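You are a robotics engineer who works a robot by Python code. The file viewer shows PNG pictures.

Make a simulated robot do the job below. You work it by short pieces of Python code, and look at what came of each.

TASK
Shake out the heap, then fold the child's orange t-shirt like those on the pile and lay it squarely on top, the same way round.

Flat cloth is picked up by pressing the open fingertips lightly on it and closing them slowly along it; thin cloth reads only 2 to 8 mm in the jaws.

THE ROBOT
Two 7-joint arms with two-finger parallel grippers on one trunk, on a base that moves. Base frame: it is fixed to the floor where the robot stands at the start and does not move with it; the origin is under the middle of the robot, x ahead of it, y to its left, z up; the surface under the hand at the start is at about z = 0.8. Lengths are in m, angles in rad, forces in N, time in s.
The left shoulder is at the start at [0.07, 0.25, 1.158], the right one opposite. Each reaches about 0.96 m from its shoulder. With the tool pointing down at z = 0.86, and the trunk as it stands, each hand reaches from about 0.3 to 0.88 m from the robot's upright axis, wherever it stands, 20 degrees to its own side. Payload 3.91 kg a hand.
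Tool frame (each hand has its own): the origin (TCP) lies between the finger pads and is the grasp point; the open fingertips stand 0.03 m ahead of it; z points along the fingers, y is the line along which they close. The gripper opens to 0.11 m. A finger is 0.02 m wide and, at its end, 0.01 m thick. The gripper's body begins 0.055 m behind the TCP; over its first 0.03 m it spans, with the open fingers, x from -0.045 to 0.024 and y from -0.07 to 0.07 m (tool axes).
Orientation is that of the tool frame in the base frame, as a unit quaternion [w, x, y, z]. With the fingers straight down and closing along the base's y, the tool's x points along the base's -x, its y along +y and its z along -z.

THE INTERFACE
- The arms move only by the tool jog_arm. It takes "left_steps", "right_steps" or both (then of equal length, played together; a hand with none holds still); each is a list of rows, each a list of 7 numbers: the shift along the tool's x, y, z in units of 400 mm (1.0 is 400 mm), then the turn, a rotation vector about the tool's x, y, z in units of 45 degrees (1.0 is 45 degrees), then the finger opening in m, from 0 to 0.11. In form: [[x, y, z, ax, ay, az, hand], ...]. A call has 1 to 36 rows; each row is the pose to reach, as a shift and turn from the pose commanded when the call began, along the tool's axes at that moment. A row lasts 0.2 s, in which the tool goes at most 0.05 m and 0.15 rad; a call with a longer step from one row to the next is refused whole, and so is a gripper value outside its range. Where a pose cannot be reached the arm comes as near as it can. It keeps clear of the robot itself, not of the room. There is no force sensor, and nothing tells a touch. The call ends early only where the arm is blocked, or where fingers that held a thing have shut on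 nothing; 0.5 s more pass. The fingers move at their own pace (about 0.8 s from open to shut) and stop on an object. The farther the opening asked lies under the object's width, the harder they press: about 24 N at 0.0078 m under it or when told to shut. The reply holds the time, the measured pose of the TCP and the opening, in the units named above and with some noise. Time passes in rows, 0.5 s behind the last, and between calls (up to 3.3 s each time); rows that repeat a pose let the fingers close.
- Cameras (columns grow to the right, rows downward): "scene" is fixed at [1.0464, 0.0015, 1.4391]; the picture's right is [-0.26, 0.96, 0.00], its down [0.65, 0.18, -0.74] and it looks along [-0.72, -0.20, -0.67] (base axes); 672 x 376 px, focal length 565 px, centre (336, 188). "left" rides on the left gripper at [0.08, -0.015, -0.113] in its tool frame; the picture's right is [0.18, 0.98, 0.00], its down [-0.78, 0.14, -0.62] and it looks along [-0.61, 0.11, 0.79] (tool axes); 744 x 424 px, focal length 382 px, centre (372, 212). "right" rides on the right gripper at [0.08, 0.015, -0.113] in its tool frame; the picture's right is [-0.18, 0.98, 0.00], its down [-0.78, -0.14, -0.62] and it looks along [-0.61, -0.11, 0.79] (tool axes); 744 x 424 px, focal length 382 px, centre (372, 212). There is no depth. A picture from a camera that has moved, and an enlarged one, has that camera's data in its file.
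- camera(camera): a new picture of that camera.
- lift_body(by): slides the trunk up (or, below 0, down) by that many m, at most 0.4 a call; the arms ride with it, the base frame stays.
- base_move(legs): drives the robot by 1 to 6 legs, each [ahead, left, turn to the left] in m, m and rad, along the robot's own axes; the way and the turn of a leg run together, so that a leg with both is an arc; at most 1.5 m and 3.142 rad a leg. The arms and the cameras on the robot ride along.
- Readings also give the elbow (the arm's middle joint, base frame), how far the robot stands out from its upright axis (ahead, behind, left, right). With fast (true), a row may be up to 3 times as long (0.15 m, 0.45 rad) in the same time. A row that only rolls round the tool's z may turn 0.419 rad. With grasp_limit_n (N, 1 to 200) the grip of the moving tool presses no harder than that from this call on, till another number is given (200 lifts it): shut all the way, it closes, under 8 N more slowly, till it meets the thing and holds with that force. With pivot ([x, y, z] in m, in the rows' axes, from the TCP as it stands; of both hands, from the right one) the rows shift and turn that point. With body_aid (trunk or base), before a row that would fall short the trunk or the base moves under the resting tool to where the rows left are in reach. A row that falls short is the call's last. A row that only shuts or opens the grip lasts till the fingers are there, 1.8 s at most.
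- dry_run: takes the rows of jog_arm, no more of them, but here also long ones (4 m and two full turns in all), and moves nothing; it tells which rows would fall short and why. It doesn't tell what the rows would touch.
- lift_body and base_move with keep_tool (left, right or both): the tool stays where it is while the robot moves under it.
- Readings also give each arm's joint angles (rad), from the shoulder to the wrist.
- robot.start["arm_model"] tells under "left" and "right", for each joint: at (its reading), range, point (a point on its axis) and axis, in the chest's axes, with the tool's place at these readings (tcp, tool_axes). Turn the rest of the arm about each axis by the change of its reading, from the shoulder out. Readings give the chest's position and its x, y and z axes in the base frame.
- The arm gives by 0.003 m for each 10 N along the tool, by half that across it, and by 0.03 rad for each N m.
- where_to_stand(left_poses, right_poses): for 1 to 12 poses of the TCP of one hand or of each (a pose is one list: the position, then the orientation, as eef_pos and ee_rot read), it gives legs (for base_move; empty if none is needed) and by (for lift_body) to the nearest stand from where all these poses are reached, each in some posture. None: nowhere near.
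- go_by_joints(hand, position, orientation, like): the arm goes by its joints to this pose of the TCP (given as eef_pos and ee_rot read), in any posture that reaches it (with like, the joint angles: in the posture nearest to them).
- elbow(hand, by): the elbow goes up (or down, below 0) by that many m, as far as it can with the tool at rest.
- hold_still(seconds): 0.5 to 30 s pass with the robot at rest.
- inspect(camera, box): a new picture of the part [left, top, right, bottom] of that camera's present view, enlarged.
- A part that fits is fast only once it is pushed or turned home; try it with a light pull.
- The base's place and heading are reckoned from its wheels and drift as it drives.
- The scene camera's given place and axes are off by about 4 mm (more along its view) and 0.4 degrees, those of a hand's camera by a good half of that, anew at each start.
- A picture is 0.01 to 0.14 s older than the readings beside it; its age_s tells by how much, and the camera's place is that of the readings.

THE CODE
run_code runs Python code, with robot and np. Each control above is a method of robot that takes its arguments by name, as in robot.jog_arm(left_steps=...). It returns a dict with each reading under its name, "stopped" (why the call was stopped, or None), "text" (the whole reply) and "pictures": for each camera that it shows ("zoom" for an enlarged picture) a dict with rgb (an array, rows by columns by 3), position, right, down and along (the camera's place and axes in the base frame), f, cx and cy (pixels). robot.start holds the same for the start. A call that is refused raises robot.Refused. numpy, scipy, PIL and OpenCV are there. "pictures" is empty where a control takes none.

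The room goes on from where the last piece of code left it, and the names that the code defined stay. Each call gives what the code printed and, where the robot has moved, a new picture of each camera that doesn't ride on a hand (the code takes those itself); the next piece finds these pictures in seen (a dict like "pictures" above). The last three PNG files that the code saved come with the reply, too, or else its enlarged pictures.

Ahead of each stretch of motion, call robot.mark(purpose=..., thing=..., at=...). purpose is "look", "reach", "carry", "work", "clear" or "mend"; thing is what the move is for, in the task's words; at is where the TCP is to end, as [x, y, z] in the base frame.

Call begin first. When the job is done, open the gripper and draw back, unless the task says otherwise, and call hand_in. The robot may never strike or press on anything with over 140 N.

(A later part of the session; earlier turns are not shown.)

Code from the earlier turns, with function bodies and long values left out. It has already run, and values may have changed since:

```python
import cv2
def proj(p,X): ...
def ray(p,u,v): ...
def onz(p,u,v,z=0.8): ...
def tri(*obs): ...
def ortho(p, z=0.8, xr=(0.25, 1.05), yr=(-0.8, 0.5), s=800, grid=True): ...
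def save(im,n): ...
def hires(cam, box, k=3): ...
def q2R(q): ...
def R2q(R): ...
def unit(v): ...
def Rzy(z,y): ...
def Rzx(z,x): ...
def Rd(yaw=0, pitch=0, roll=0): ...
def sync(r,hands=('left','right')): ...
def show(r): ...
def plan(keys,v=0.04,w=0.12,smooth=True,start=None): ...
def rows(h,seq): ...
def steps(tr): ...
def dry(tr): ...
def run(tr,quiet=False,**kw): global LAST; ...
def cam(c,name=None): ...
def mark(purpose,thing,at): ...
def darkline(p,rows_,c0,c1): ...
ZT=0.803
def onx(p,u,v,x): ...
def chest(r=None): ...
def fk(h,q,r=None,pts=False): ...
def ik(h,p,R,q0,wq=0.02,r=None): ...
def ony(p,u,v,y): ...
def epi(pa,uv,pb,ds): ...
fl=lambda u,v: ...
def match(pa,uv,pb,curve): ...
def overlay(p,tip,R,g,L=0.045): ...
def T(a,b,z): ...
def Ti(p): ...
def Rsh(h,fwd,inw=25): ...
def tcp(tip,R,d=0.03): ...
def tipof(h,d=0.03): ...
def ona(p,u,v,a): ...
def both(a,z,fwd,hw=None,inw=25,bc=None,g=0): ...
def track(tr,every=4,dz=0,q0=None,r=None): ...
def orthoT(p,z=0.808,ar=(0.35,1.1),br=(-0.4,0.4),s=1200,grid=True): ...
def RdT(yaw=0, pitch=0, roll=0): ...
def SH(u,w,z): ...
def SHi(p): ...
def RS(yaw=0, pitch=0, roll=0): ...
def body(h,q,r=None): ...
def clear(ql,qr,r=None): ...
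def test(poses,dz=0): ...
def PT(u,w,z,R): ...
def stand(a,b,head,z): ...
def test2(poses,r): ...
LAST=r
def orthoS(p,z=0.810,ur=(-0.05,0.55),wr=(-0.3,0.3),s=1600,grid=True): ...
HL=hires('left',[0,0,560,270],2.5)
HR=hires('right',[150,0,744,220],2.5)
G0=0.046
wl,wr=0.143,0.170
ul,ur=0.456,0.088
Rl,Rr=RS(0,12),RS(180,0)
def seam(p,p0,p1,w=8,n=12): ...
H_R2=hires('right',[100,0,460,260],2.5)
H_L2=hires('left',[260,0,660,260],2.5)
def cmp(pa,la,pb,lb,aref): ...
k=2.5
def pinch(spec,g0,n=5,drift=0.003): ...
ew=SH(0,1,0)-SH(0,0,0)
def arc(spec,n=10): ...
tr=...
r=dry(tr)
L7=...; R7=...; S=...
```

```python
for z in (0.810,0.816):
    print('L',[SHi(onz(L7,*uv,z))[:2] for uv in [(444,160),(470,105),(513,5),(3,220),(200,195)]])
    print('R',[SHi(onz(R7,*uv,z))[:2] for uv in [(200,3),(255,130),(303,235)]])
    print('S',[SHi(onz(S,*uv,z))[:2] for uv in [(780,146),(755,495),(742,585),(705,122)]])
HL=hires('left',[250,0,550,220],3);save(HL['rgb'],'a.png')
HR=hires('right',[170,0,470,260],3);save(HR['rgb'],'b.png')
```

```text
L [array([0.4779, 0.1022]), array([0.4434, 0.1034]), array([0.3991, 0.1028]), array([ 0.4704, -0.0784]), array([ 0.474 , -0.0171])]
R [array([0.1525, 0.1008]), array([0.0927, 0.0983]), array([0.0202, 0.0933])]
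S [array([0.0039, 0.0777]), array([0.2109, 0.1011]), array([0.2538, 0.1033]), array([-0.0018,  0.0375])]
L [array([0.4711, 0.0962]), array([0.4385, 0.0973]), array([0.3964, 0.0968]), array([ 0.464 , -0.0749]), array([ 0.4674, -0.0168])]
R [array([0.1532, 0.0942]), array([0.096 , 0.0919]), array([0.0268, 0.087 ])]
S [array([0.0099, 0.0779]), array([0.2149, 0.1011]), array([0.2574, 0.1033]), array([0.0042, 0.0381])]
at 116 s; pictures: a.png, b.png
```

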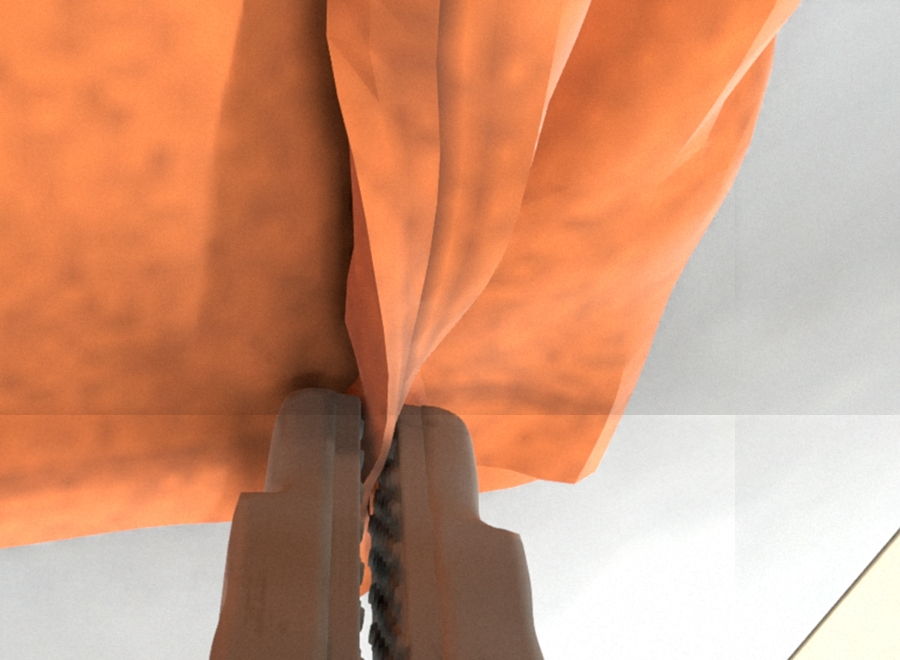

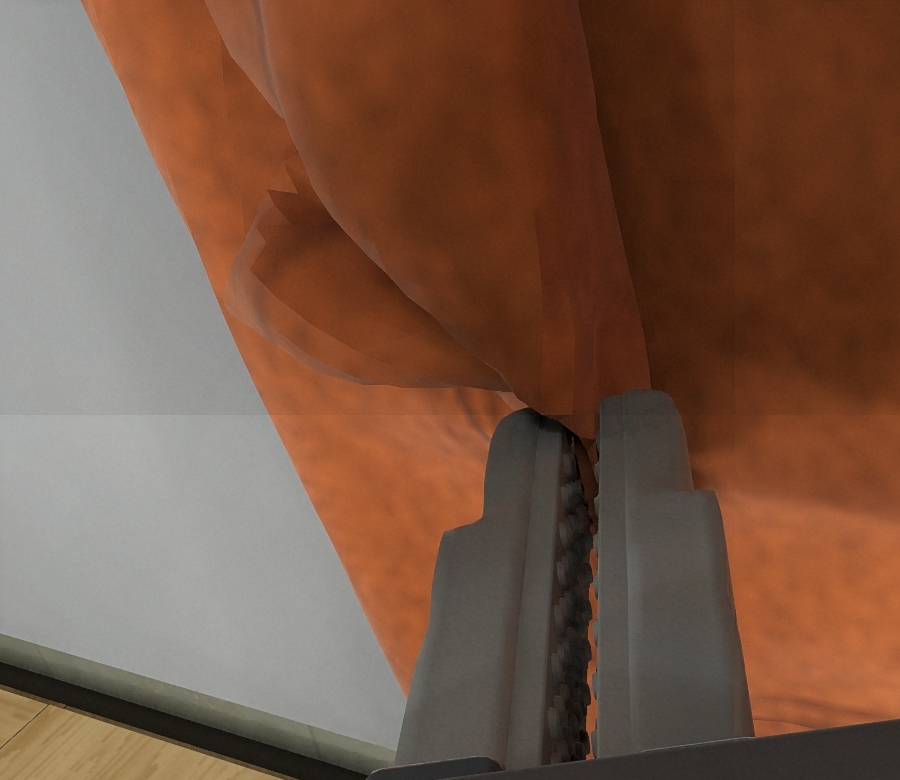

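```python
mark('clear',"t-shirt's left flap",SH(ur,-0.02,0.9))
tr=plan([dict(left=(*PT(ul,0.051,ZT+0.019,RS(0,12,25)),0.02),right=(*PT(ur,0.025,ZT+0.021,RS(180,0,25)),0.02),n=2),
         dict(left=(*PT(ul,0.018,ZT+0.026,RS(0,12,22)),0.022),right=(*PT(ur,-0.005,ZT+0.034,RS(180,0,22)),0.022),n=3),
         dict(left=(*PT(0.44,-0.03,ZT+0.08,RS(0,12,12)),0.035),right=(*PT(ur,-0.06,ZT+0.09,RS(180,2,12)),0.035),n=3)])
r=dry(tr)
if 'every row' in r['text']:
    run(tr,quiet=True)
    L7=cam('left','a.png');R7=cam('right','b.png')
    mark('reach',"t-shirt's right side: hem corner and sleeve",SH(0.456,-0.165,0.835))
    tr=plan([dict(left=(SH(0.39,-0.14,0.95),RS(0,10),0.046),right=(SH(0.11,-0.21,0.95),RS(180,3),0.046))])
    r=dry(tr)
    if 'every row' in r['text']:
        run(tr)
        L8=cam('left','c.png');R8=cam('right')
```

```text
{'left': (8, np.float64(0.031), 0.058), 'right': (8, np.float64(0.032), 0.059)} every row is in reach
{'left': (4, np.float64(0.03), 0.053), 'right': (4, np.float64(0.037), 0.053)} every row is in reach
t 119.7 stopped None
left [ 0.7989 -0.2336  0.9501] err [-0.9 -0.1  0.1] rot err 0.002 grip 0.0462 q [1.253, 0.18, -1.326, 1.107, 1.042, -1.524, 1.213] elb [0.6239, 0.114, 1.14]
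right [ 0.5174 -0.2943  0.9506] err [-0.4  0.4  0.6] rot err 0.005 grip 0.0465 q [1.279, 0.656, -1.555, 2.021, -1.897, 1.501, 1.045] elb [0.2911, -0.595, 1.1651]
at 120 s; pictures: scene, a.png, b.png, c.png
```

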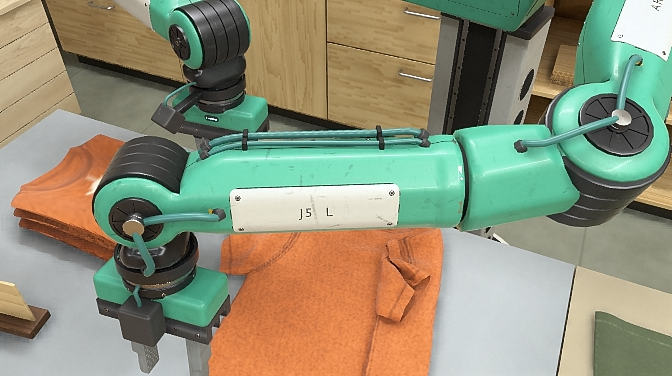

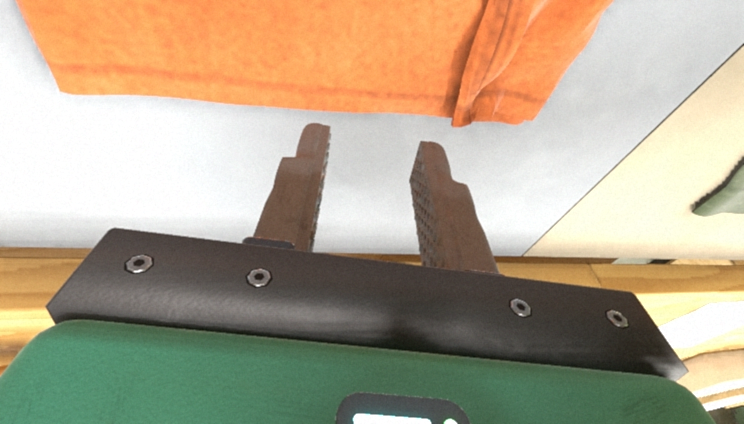

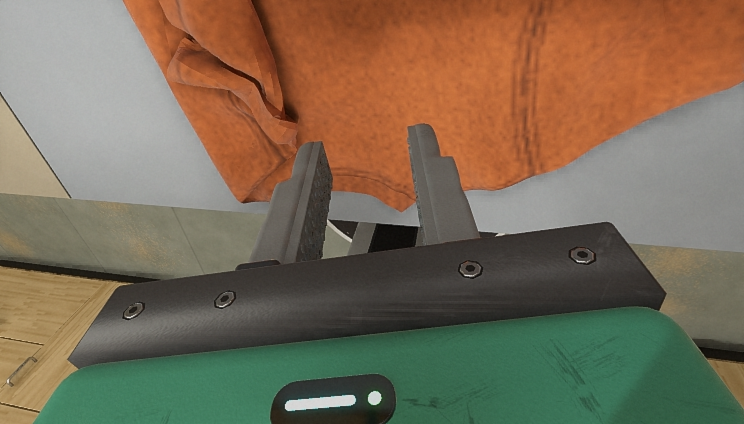

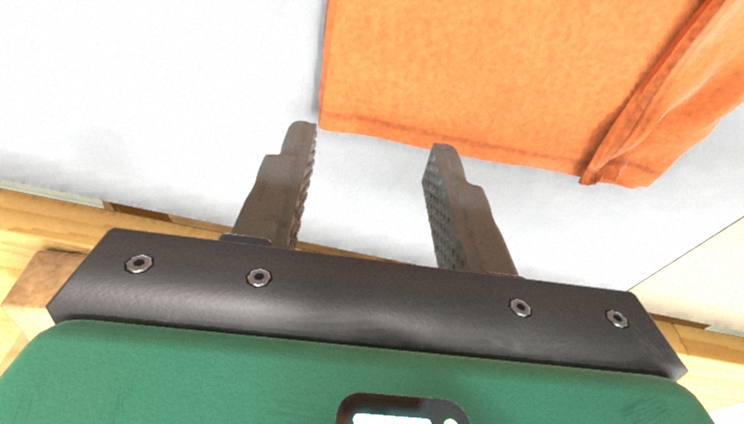

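```python
S=hires('scene',[340,215,470,376],5);save(S['rgb'],'a.png')
HL=hires('left',[250,0,744,220],2.5);HR=hires('right',[0,0,600,250],2.5)
save(orthoS(HL,ur=(0.33,0.52),wr=(-0.25,0.2),s=2400),'b.png')
save(orthoS(HR,z=0.812,ur=(-0.05,0.22),wr=(-0.3,0.15),s=2400),'c.png')
```

```text
at 120 s; pictures: a.png, b.png, c.png
```

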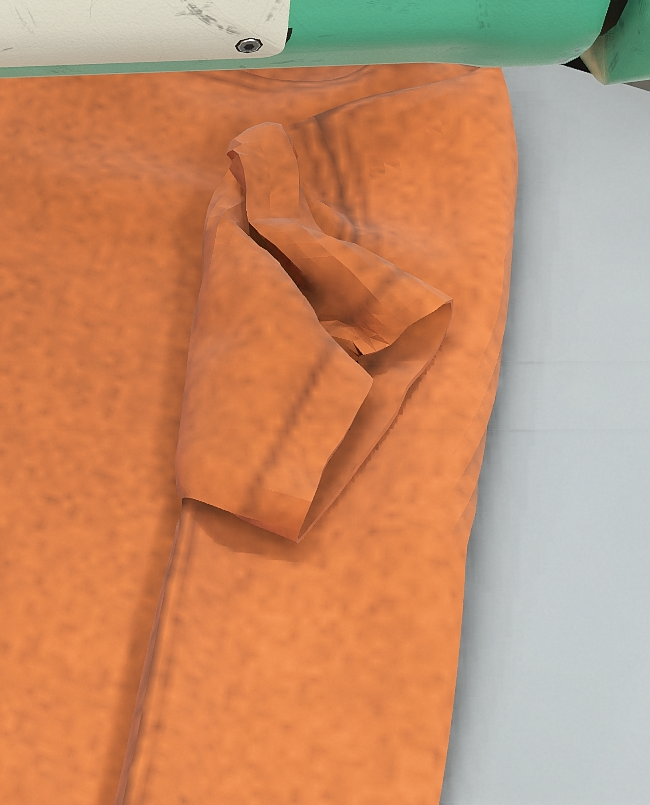

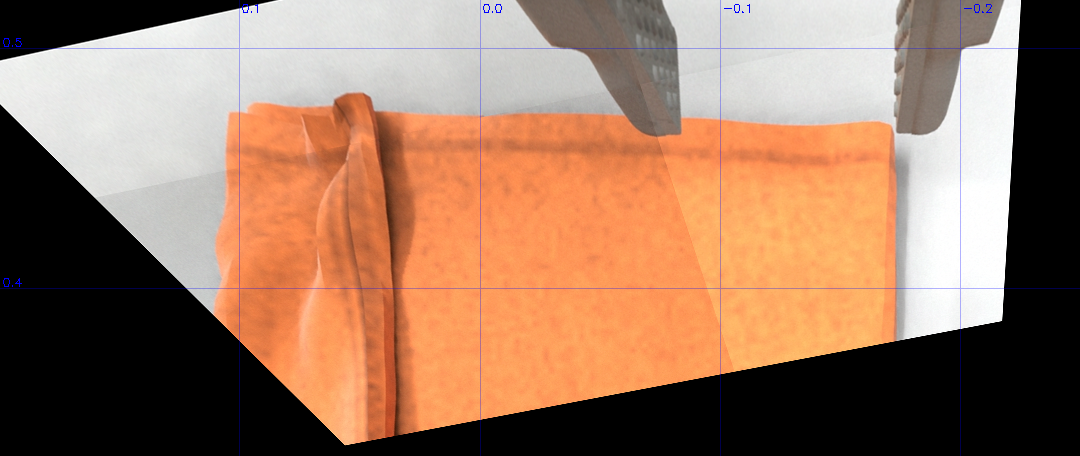

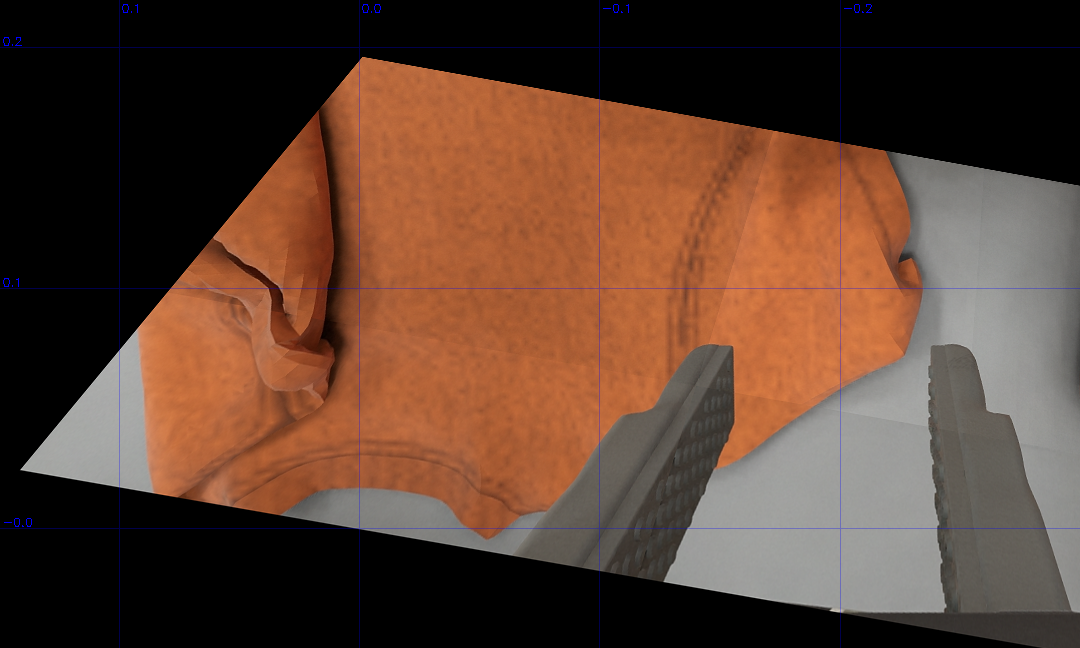

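```python
HR2=hires('right',[0,0,220,160],4.5);save(HR2['rgb'],'a.png')
for uv in [(452,300),(372,378),(298,541),(265,123),(183,498),(232,153),(358,355)]:
    print(uv,[ (np.round(SHi(onz(S,*uv,z)),3).tolist(),np.round(proj(HR2,onz(S,*uv,z))).tolist()) for z in (0.82,0.83,0.84)])
```

```text
(452, 300) [([0.107, 0.08, 0.82], [-78.0, 724.0]), ([0.116, 0.08, 0.83], [-176.0, 706.0]), ([0.124, 0.081, 0.84], [-283.0, 687.0])]
(372, 378) [([0.14, 0.064, 0.82], [-152.0, 511.0]), ([0.148, 0.065, 0.83], [-260.0, 485.0]), ([0.156, 0.065, 0.84], [-380.0, 456.0])]
(298, 541) [([0.198, 0.056, 0.82], [-441.0, 83.0]), ([0.205, 0.057, 0.83], [-577.0, 36.0]), ([0.212, 0.057, 0.84], [-730.0, -17.0])]
(265, 123) [([0.057, 0.015, 0.82], [465.0, 920.0]), ([0.066, 0.016, 0.83], [391.0, 909.0]), ([0.075, 0.018, 0.84], [309.0, 898.0])]
(183, 498) [([0.194, 0.024, 0.82], [-205.0, 70.0]), ([0.201, 0.025, 0.83], [-333.0, 22.0]), ([0.208, 0.027, 0.84], [-476.0, -32.0])]
(232, 153) [([0.071, 0.008, 0.82], [451.0, 844.0]), ([0.08, 0.01, 0.83], [374.0, 831.0]), ([0.089, 0.011, 0.84], [289.0, 817.0])]
(358, 355) [([0.134, 0.059, 0.82], [-88.0, 547.0]), ([0.142, 0.059, 0.83], [-193.0, 522.0]), ([0.15, 0.06, 0.84], [-309.0, 495.0])]
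at 120 s; pictures: a.png
```

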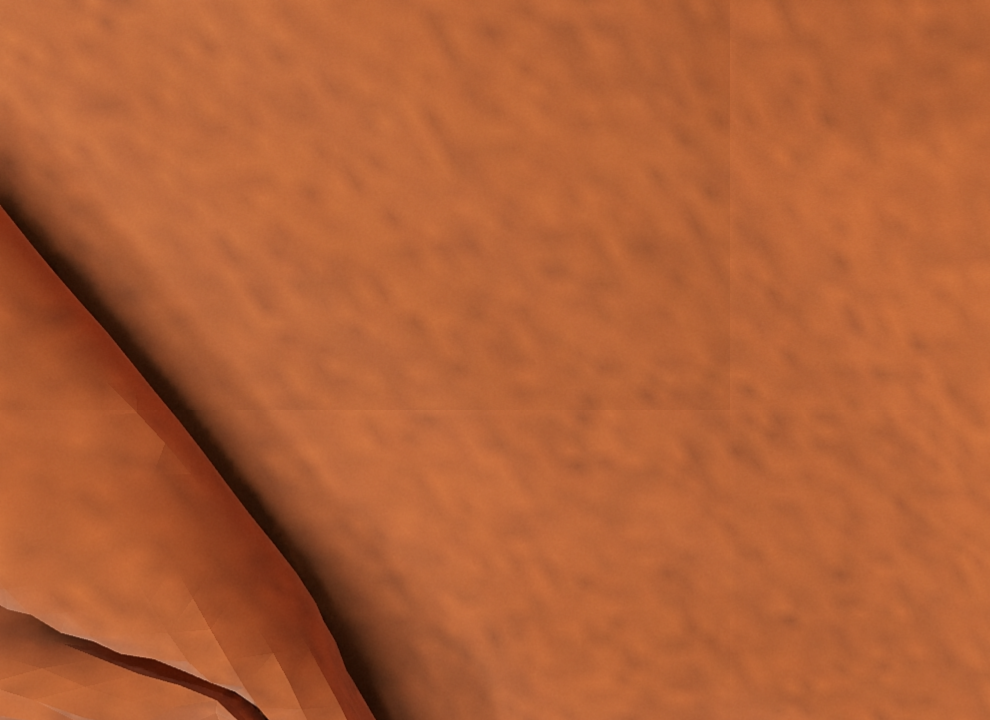

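```python
im=cv2.resize(R7['rgb'][0:220,100:360],None,fx=4,fy=4,interpolation=cv2.INTER_CUBIC)
for uv in [(452,300),(372,378),(298,541),(265,123),(232,153),(358,355)]:
    for z,c in ((0.815,(0,0,255)),(0.825,(0,255,0)),(0.835,(255,255,255)),(0.845,(0,0,0))):
        p=(proj(R7,onz(S,*uv,z))-[100,0])*4;cv2.circle(im,(int(p[0]),int(p[1])),4,c,-1)
save(im,'a.png')
```

```text
at 120 s; pictures: a.png
```

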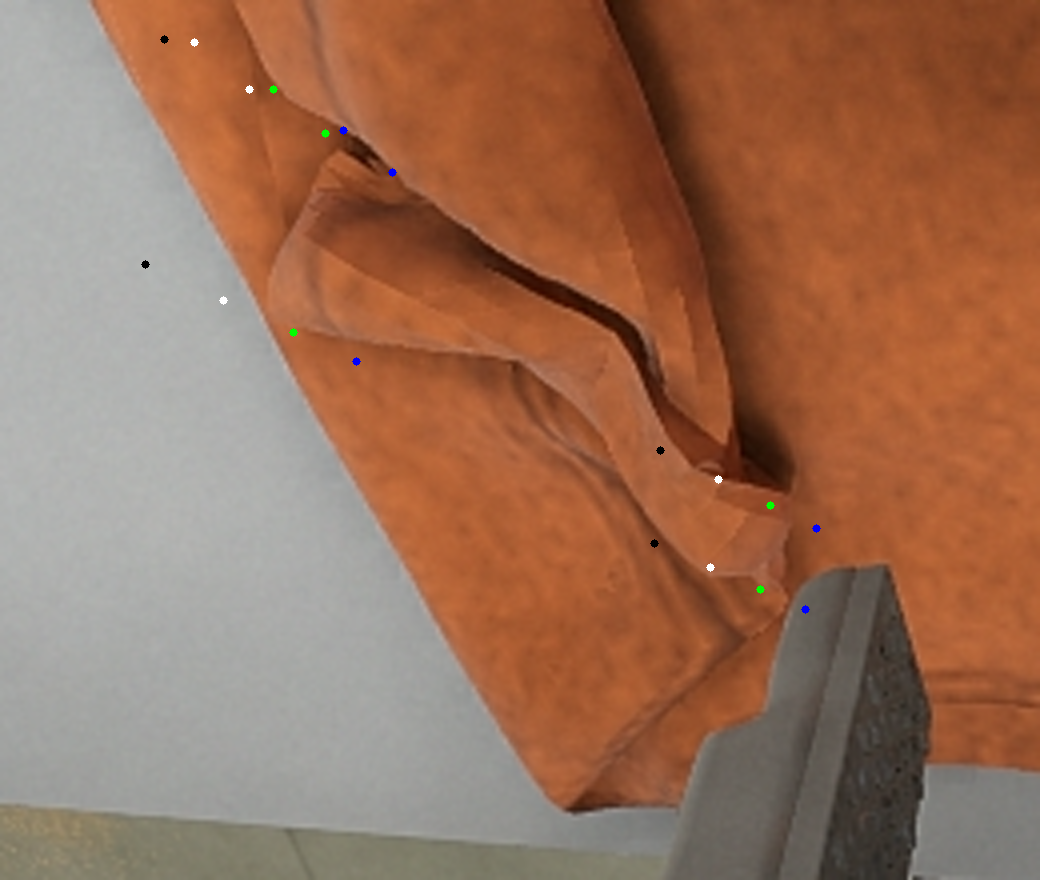

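```python
z7=lambda u,v:(100+u/4,v/4)
for a,b in (((318,118),(748,637)),((452,300),(272,305)),((372,378),(268,78)),((358,355),(345,152)),((352,228),(520,365)),((232,153),(790,497))):
    X,res=tri((S,*a),(R7,*z7(*b)));print(a,SHi(X),res)
sil=[z7(92,0),z7(200,195),z7(280,340),z7(420,590),z7(540,790)]
for uv in [(517,150),(510,280),(497,380)]:
    X,_,e=match(S,uv,R7,sil);print('fold silhouette',SHi(X),e)
```

```text
(318, 118) [0.0457 0.0286 0.8137] [array([-2.2,  2.9]), array([-0.6,  1.4])]
(452, 300) [0.1156 0.0797 0.8284] [array([-2.9,  3.4]), array([-0.8,  1.9])]
(372, 378) [0.1455 0.064  0.8259] [array([-1.3,  1.2]), array([-0.4,  0.8])]
(358, 355) [0.1349 0.059  0.822 ] [array([ 1.1, -1.3]), array([ 0.3, -0.7])]
(352, 228) [0.0987 0.0465 0.8251] [array([-9.9, 10.9]), array([-2.8,  6.1])]
(232, 153) [0.0744 0.0081 0.8216] [array([-3. ,  3.2]), array([-0.9,  1.8])]
fold silhouette [0.039  0.0881 0.8129] 0.4
fold silhouette [0.0875 0.0942 0.8112] 0.3
fold silhouette [0.1242 0.0965 0.8116] 0.3
at 120 s; pictures: none, as the robot has not moved
```

```python
def clr(tr,r=None):
    q={h:np.array(LAST[h+'_joint angles']) for h in ('left','right')};o=[]
    for i in range(len(next(iter(tr.values())))):
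        for h in tr: q[h]=ik(h,tr[h][i][0],tr[h][i][1],q[h],wq=0.05,r=r)[0]
        o.append(round(float(clear(q['left'],q['right'],r)),3))
    return o
Rr=RS(180,0)
tr=plan([dict(right=(*PT(0.118,0.03,0.885,Rr),0.034)),dict(right=(*PT(0.123,0.074,0.85,Rr),0.034),n=2),dict(right=(*PT(0.123,0.074,0.8165,Rr),0.034),n=3)])
print(clr(tr));r=dry(tr)
if 'every row' in r['text']:
    mark('mend',"t-shirt's rumpled left sleeve",tr['right'][-1][0])
    run(tr)
    R8=cam('right','a.png')
    S=hires('scene',[340,215,470,376],5);save(S['rgb'],'b.png')
```

```text
[0.038, 0.031, 0.039, 0.056, 0.048, 0.044, 0.042, 0.044, 0.045, 0.052, 0.058, 0.064]
{'right': (12, np.float64(0.042), 0.007)} every row is in reach
t 123.0 stopped None
left [ 0.7991 -0.233   0.9502] err [-0.7  0.5  0.2] rot err 0.004 grip 0.0462 q [1.255, 0.18, -1.326, 1.107, 1.042, -1.524, 1.213] elb [0.6239, 0.114, 1.14]
right [ 0.5394 -0.0113  0.8464] err [-0.3 -0.  -0.1] rot err 0.005 grip 0.0335 q [1.117, -0.045, -1.696, 1.573, -2.028, 1.478, 1.34] elb [0.4241, -0.361, 1.0818]
at 123 s; pictures: scene, a.png, b.png
```

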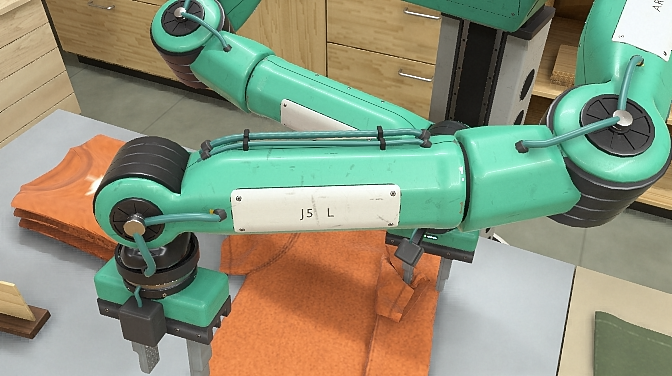

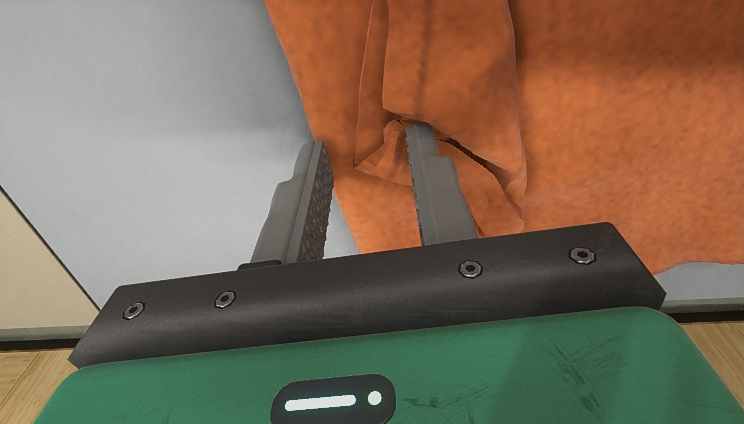

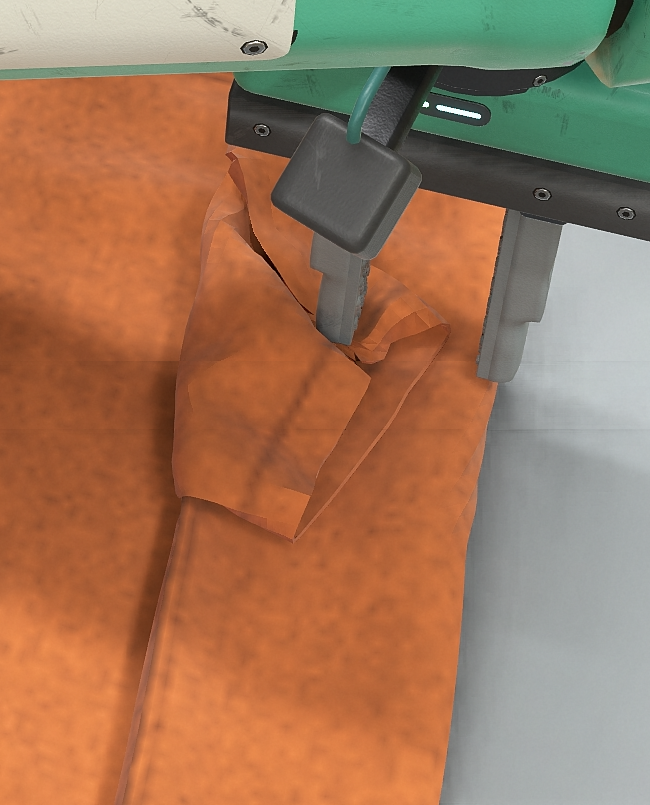

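```python
tr=pinch({'right':(SH(0.123,0.074,0.8165),Rr,ew)},0.034,n=3,drift=0.007)
run(tr,quiet=True);print(LAST['right_grip_width'],SHi(tipof('right')))
mark('work',"lay the t-shirt's left sleeve flat",SH(0.107,-0.04,0.845))
full=arc({'right':(0.123,0.107,0.066,-0.038,0.8165,ZT+0.012,0.042,180,0,25)},n=9)
run({'right':full['right'][:4]})
R8=cam('right','a.png')
S=hires('scene',[330,215,460,376],5);save(S['rgb'],'b.png')
```

```text
0.002 [0.123  0.066  0.8165]
t 125.7 stopped None
left [ 0.7991 -0.2329  0.9501] err [-0.7  0.6  0.1] rot err 0.004 grip 0.0462 q [1.255, 0.18, -1.326, 1.107, 1.042, -1.524, 1.213] elb [0.6239, 0.114, 1.14]
right [ 0.5316 -0.0675  0.8871] err [0.3 0.3 0.5] rot err 0.004 grip 0.002 q [1.122, 0.188, -1.592, 1.787, -1.974, 1.381, 1.274] elb [0.3911, -0.448, 1.087]
at 126 s; pictures: scene, a.png, b.png
```

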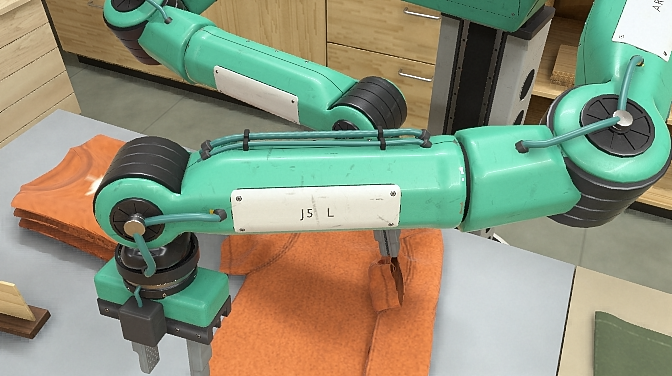

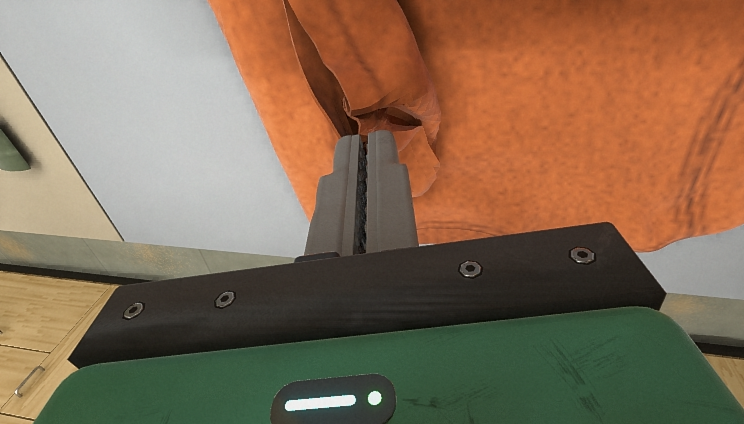

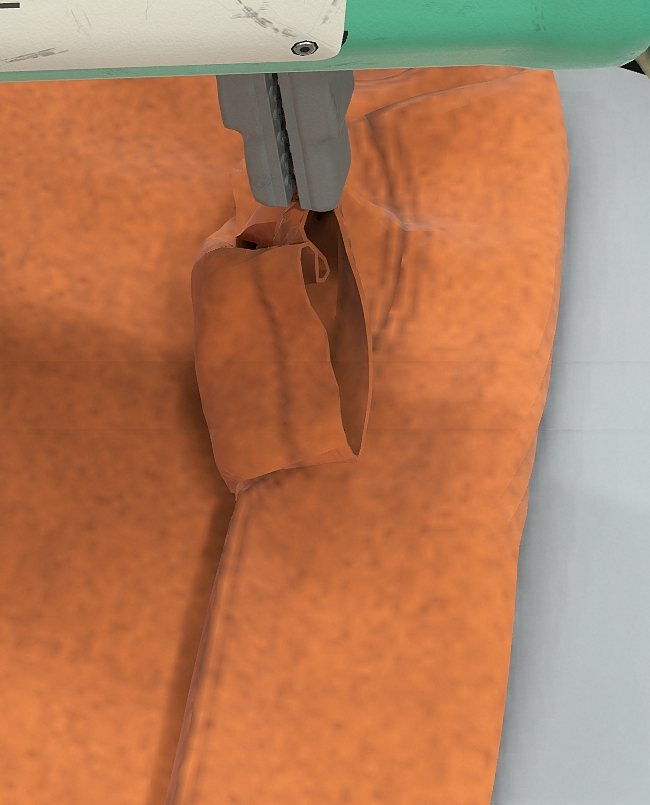

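```python
run({'right':full['right'][4:]})
R8=cam('right','a.png')
S=hires('scene',[310,215,460,376],4.4);save(S['rgb'],'b.png')
```

```text
t 127.8 stopped None
left [ 0.7991 -0.2338  0.9502] err [-0.7 -0.3  0.2] rot err 0.002 grip 0.0462 q [1.255, 0.18, -1.326, 1.107, 1.044, -1.524, 1.213] elb [0.6239, 0.114, 1.14]
right [ 0.5197 -0.1356  0.8427] err [-0.1 -0.2  0.5] rot err 0.004 grip 0.002 q [1.0, 0.442, -1.552, 1.826, -1.909, 1.107, 1.014] elb [0.3139, -0.5231, 1.0601]
at 128 s; pictures: scene, a.png, b.png
```

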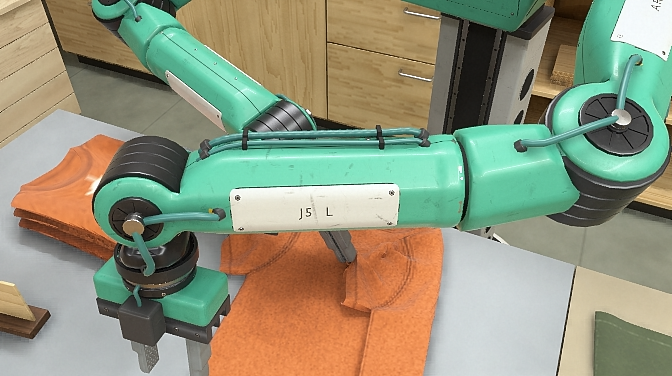

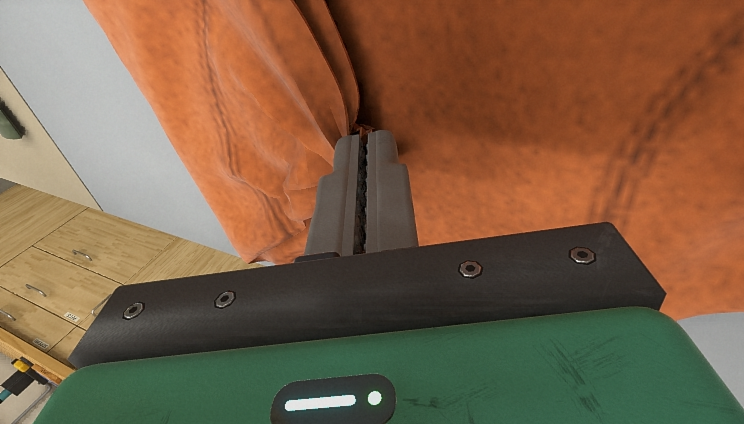

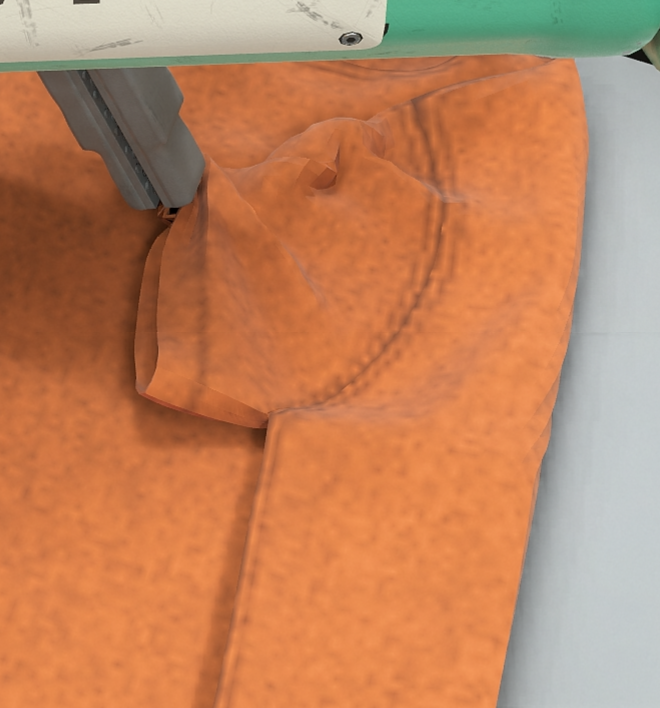

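```python
G0=0.044
ul,ur=0.453,0.092
wl,wr=-0.150,-0.211
Rl,Rr=RS(0,13),RS(180,0)
tr=plan([dict(right=(*PT(0.105,-0.049,ZT+0.013,RS(180,0,25)),0),n=1),
         dict(right=(*PT(0.105,-0.051,ZT+0.016,RS(180,0,25)),0.018),n=2),
         dict(right=(*PT(0.104,-0.075,ZT+0.028,RS(180,0,22)),0.02),n=2)])
dry(tr);mark('clear',"t-shirt's left sleeve",tr['right'][-1][0]);run(tr,quiet=True)
tr=plan([dict(right=(*PT(0.098,-0.16,ZT+0.07,RS(180,0,9)),G0),left=(*PT(0.43,-0.16,ZT+0.08,Rl),G0),n=3),
         dict(right=(*PT(ur,wr-G0/2,ZT+0.045,Rr),G0),left=(*PT(ul,wl-G0/2,ZT+0.04,Rl),G0),n=3),
         dict(left=(*PT(ul,wl-G0/2,ZT+0.0015,Rl),G0),right=(*PT(ur,wr-G0/2,ZT-0.002,Rr),G0),n=4)])
print(clr(tr));r=dry(tr)
if 'every row' in r['text']:
    mark('reach',"t-shirt's right side: hem corner and sleeve",tr['right'][-1][0])
    run(tr)
    L7=cam('left','a.png');R7=cam('right','b.png')
```

```text
{'right': (5, np.float64(0.017), 0.026)} every row is in reach
[0.056, 0.061, 0.072, 0.089, 0.106, 0.112, 0.112, 0.112, 0.111, 0.111]
{'left': (10, np.float64(0.019), 0.017), 'right': (10, np.float64(0.036), 0.076)} every row is in reach
t 131.6 stopped None
left [ 0.8552 -0.2691  0.8356] err [ 0.1 -1.8  1.9] rot err 0.004 grip 0.0432 q [1.196, -0.136, -1.347, 0.389, 0.988, -1.183, 0.916] elb [0.5701, 0.0001, 1.1201]
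right [ 0.4993 -0.3175  0.8338] err [ 0.2 -0.4  2.8] rot err 0.006 grip 0.0435 q [1.121, 0.675, -1.658, 1.894, -2.037, 1.34, 0.965] elb [0.2671, -0.593, 1.1181]
at 132 s; pictures: scene, a.png, b.png
```

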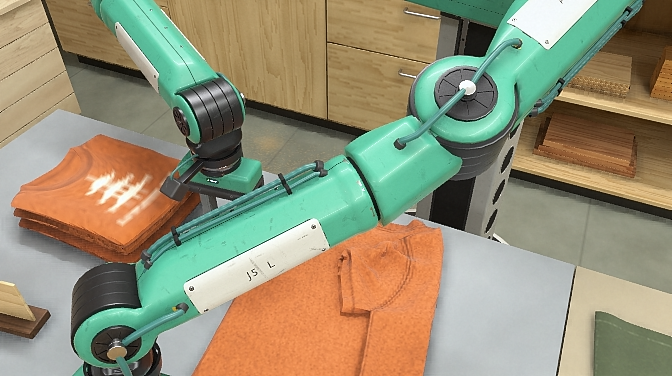

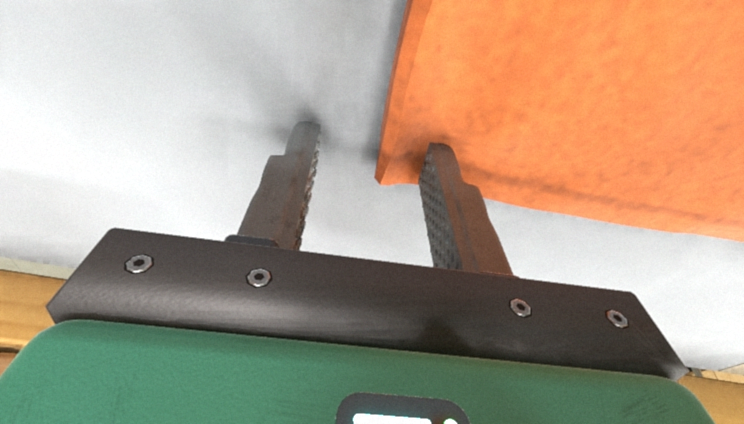

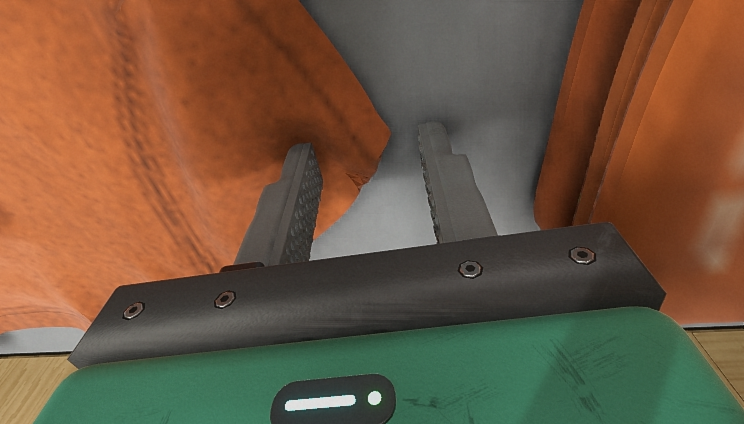

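```python
tr=pinch({'left':(SH(ul,wl-G0/2,ZT+0.0015),Rl,-ew),'right':(SH(ur,wr-G0/2,ZT-0.0015),Rr,-ew)},G0,drift=0.002)
run(tr)
print(SHi(tipof('left')),SHi(tipof('right')))
L7=cam('left','a.png');R7=cam('right','b.png')
if min(LAST['left_grip_width'],LAST['right_grip_width'])>0.0015:
    tr=arc({'left':(ul,ul+0.002,-0.154,-0.037,ZT+0.0015,ZT+0.015,0.042,0,13,-28),'right':(ur,ur+0.003,-0.215,0.021,ZT-0.0015,ZT+0.026,0.092,180,0,-20)},n=12)
    print(clr(tr));r=dry(tr)
    if 'every row' in r['text']:
        mark('work',"fold the t-shirt's right side in",tr['right'][-1][0])
        run(tr)
        L7=cam('left','a.png');R7=cam('right','b.png')
        S=hires('scene',[220,180,480,376],3.5);save(S['rgb'],'c.png')
```

```text
t 133.4 stopped None
left [ 0.8548 -0.2516  0.8359] err [-0.8 -2.3  2.2] rot err 0.007 grip 0.003 q [1.175, -0.038, -1.353, 0.557, 0.969, -1.215, 0.972] elb [0.5851, 0.0349, 1.1109]
right [ 0.5004 -0.2998  0.8338] err [ 0.8 -0.7  2.3] rot err 0.002 grip 0.003 q [1.117, 0.637, -1.66, 1.894, -2.046, 1.361, 0.998] elb [0.2778, -0.5831, 1.1119]
[ 0.453  -0.154   0.8045] [ 0.092  -0.215   0.8015]
[0.113, 0.114, 0.115, 0.116, 0.116, 0.116, 0.114, 0.106, 0.099, 0.094, 0.093, 0.094]
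{'left': (12, np.float64(0.016), 0.041), 'right': (12, np.float64(0.032), 0.029)} every row is in reach
t 136.9 stopped None
left [ 0.8615 -0.1188  0.8433] err [-0.2 -0.1 -0.5] rot err 0.005 grip 0.003 q [0.977, 0.515, -1.185, 1.199, 1.173, -0.918, 0.958] elb [0.5948, 0.262, 1.0658]
right [ 0.5105 -0.0533  0.8572] err [ 0.1 -0.2  0. ] rot err 0.004 grip 0.003 q [1.216, -0.099, -1.833, 1.616, -1.979, 1.719, 1.473] elb [0.4428, -0.3451, 1.1171]
at 140 s; pictures: scene, a.png, b.png, c.png
```

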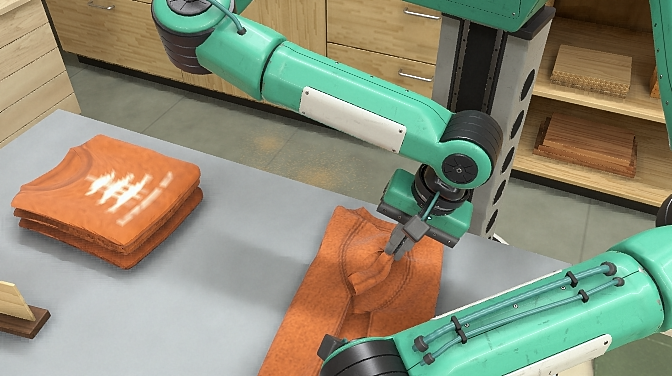

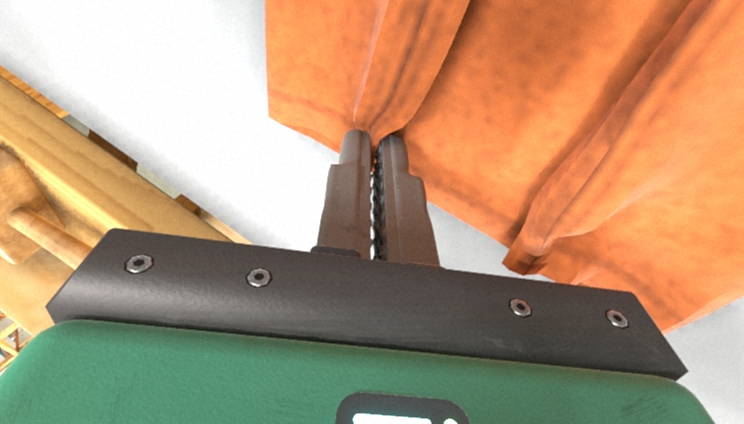

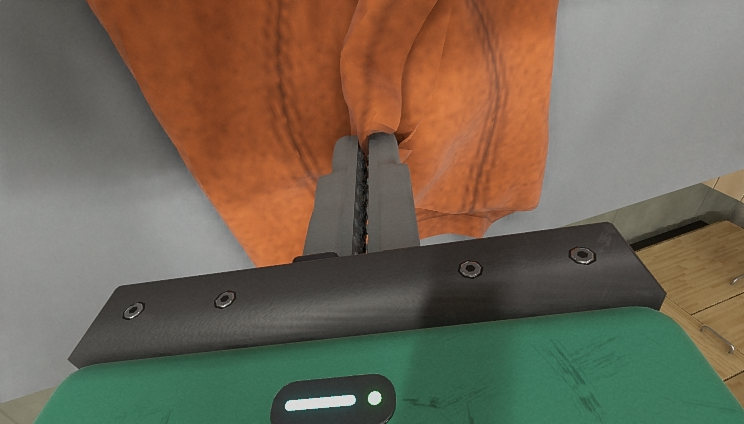

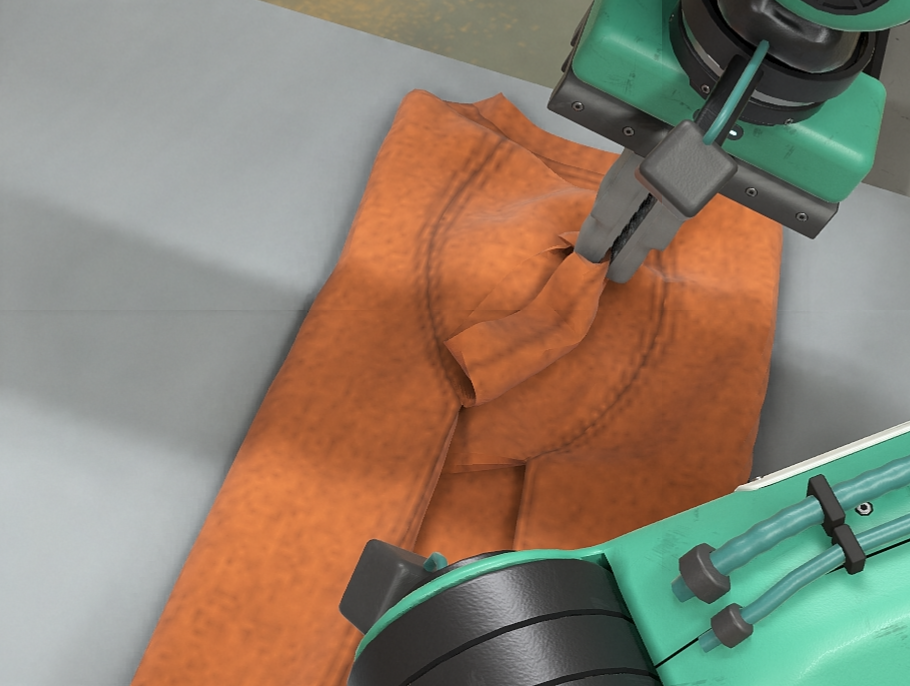

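```python
for z in (0.812,):
    print('L',[SHi(onz(L7,*uv,z))[:2] for uv in [(270,116),(267,60),(265,3),(665,333),(740,297)]])
    print('R',[SHi(onz(R7,*uv,z))[:2] for uv in [(558,3),(548,130),(538,207),(88,3),(170,140),(253,262)]])
save(orthoS(S,z=0.813,ur=(-0.04,0.33),wr=(-0.16,0.16),s=2400),'a.png')
```

```text
L [array([ 0.471 , -0.0966]), array([ 0.4409, -0.097 ]), array([ 0.4168, -0.0968]), array([0.4713, 0.0994]), array([0.4389, 0.0995])]
R [array([ 0.1296, -0.0818]), array([ 0.0657, -0.084 ]), array([ 0.012 , -0.0828]), array([0.1699, 0.0963]), array([0.1216, 0.0948]), array([0.0506, 0.0886])]
at 140 s; pictures: a.png
```

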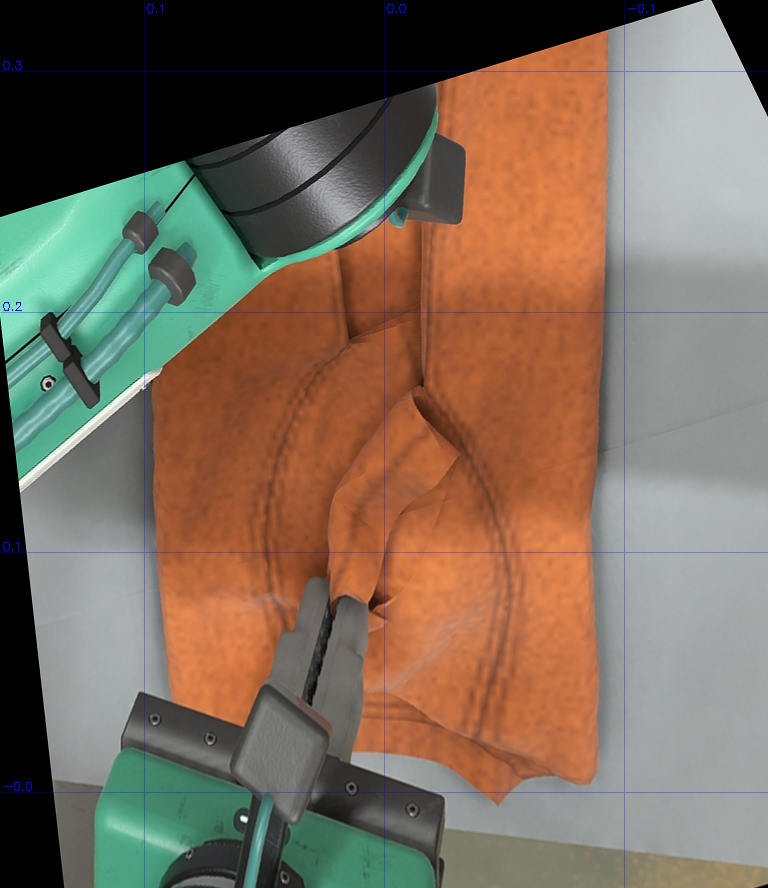

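```python
tr=plan([dict(left=(*PT(ul,-0.036,ZT+0.018,RS(0,13,-28)),0.02),right=(*PT(0.096,0.021,ZT+0.028,RS(180,0,-24)),0.02),n=2),
         dict(left=(*PT(ul,-0.004,ZT+0.023,RS(0,13,-25)),0.022),right=(*PT(0.106,0.058,ZT+0.031,RS(180,0,-22)),0.022),n=3),
         dict(left=(*PT(0.445,0.03,ZT+0.08,RS(-10,13,-15)),0.03),right=(*PT(0.11,0.065,ZT+0.08,RS(180,0,-12)),0.022),n=3)])
print(clr(tr));r=dry(tr)
if 'every row' in r['text']:
    mark('clear',"t-shirt's right flap",tr['right'][-1][0])
    run(tr)
    L7=cam('left','a.png');R7=cam('right','b.png')
    S=hires('scene',[220,180,480,376],3.5);save(S['rgb'],'c.png')
```

```text
[0.094, 0.092, 0.088, 0.082, 0.08, 0.084, 0.085, 0.078]
{'left': (8, np.float64(0.029), 0.091), 'right': (8, np.float64(0.024), 0.058)} every row is in reach
t 146.4 stopped None
left [ 0.8535 -0.0568  0.9111] err [-0.1  0.8 -0.1] rot err 0.003 grip 0.03 q [1.094, 0.642, -1.236, 1.393, 1.126, -1.199, 0.888] elb [0.6079, 0.304, 1.1131]
right [ 0.5263 -0.0139  0.9133] err [-0.3 -0.3  1. ] rot err 0.005 grip 0.023 q [1.257, -0.126, -1.707, 1.627, -1.92, 1.702, 1.459] elb [0.451, -0.3372, 1.135]
at 146 s; pictures: scene, a.png, b.png, c.png
```

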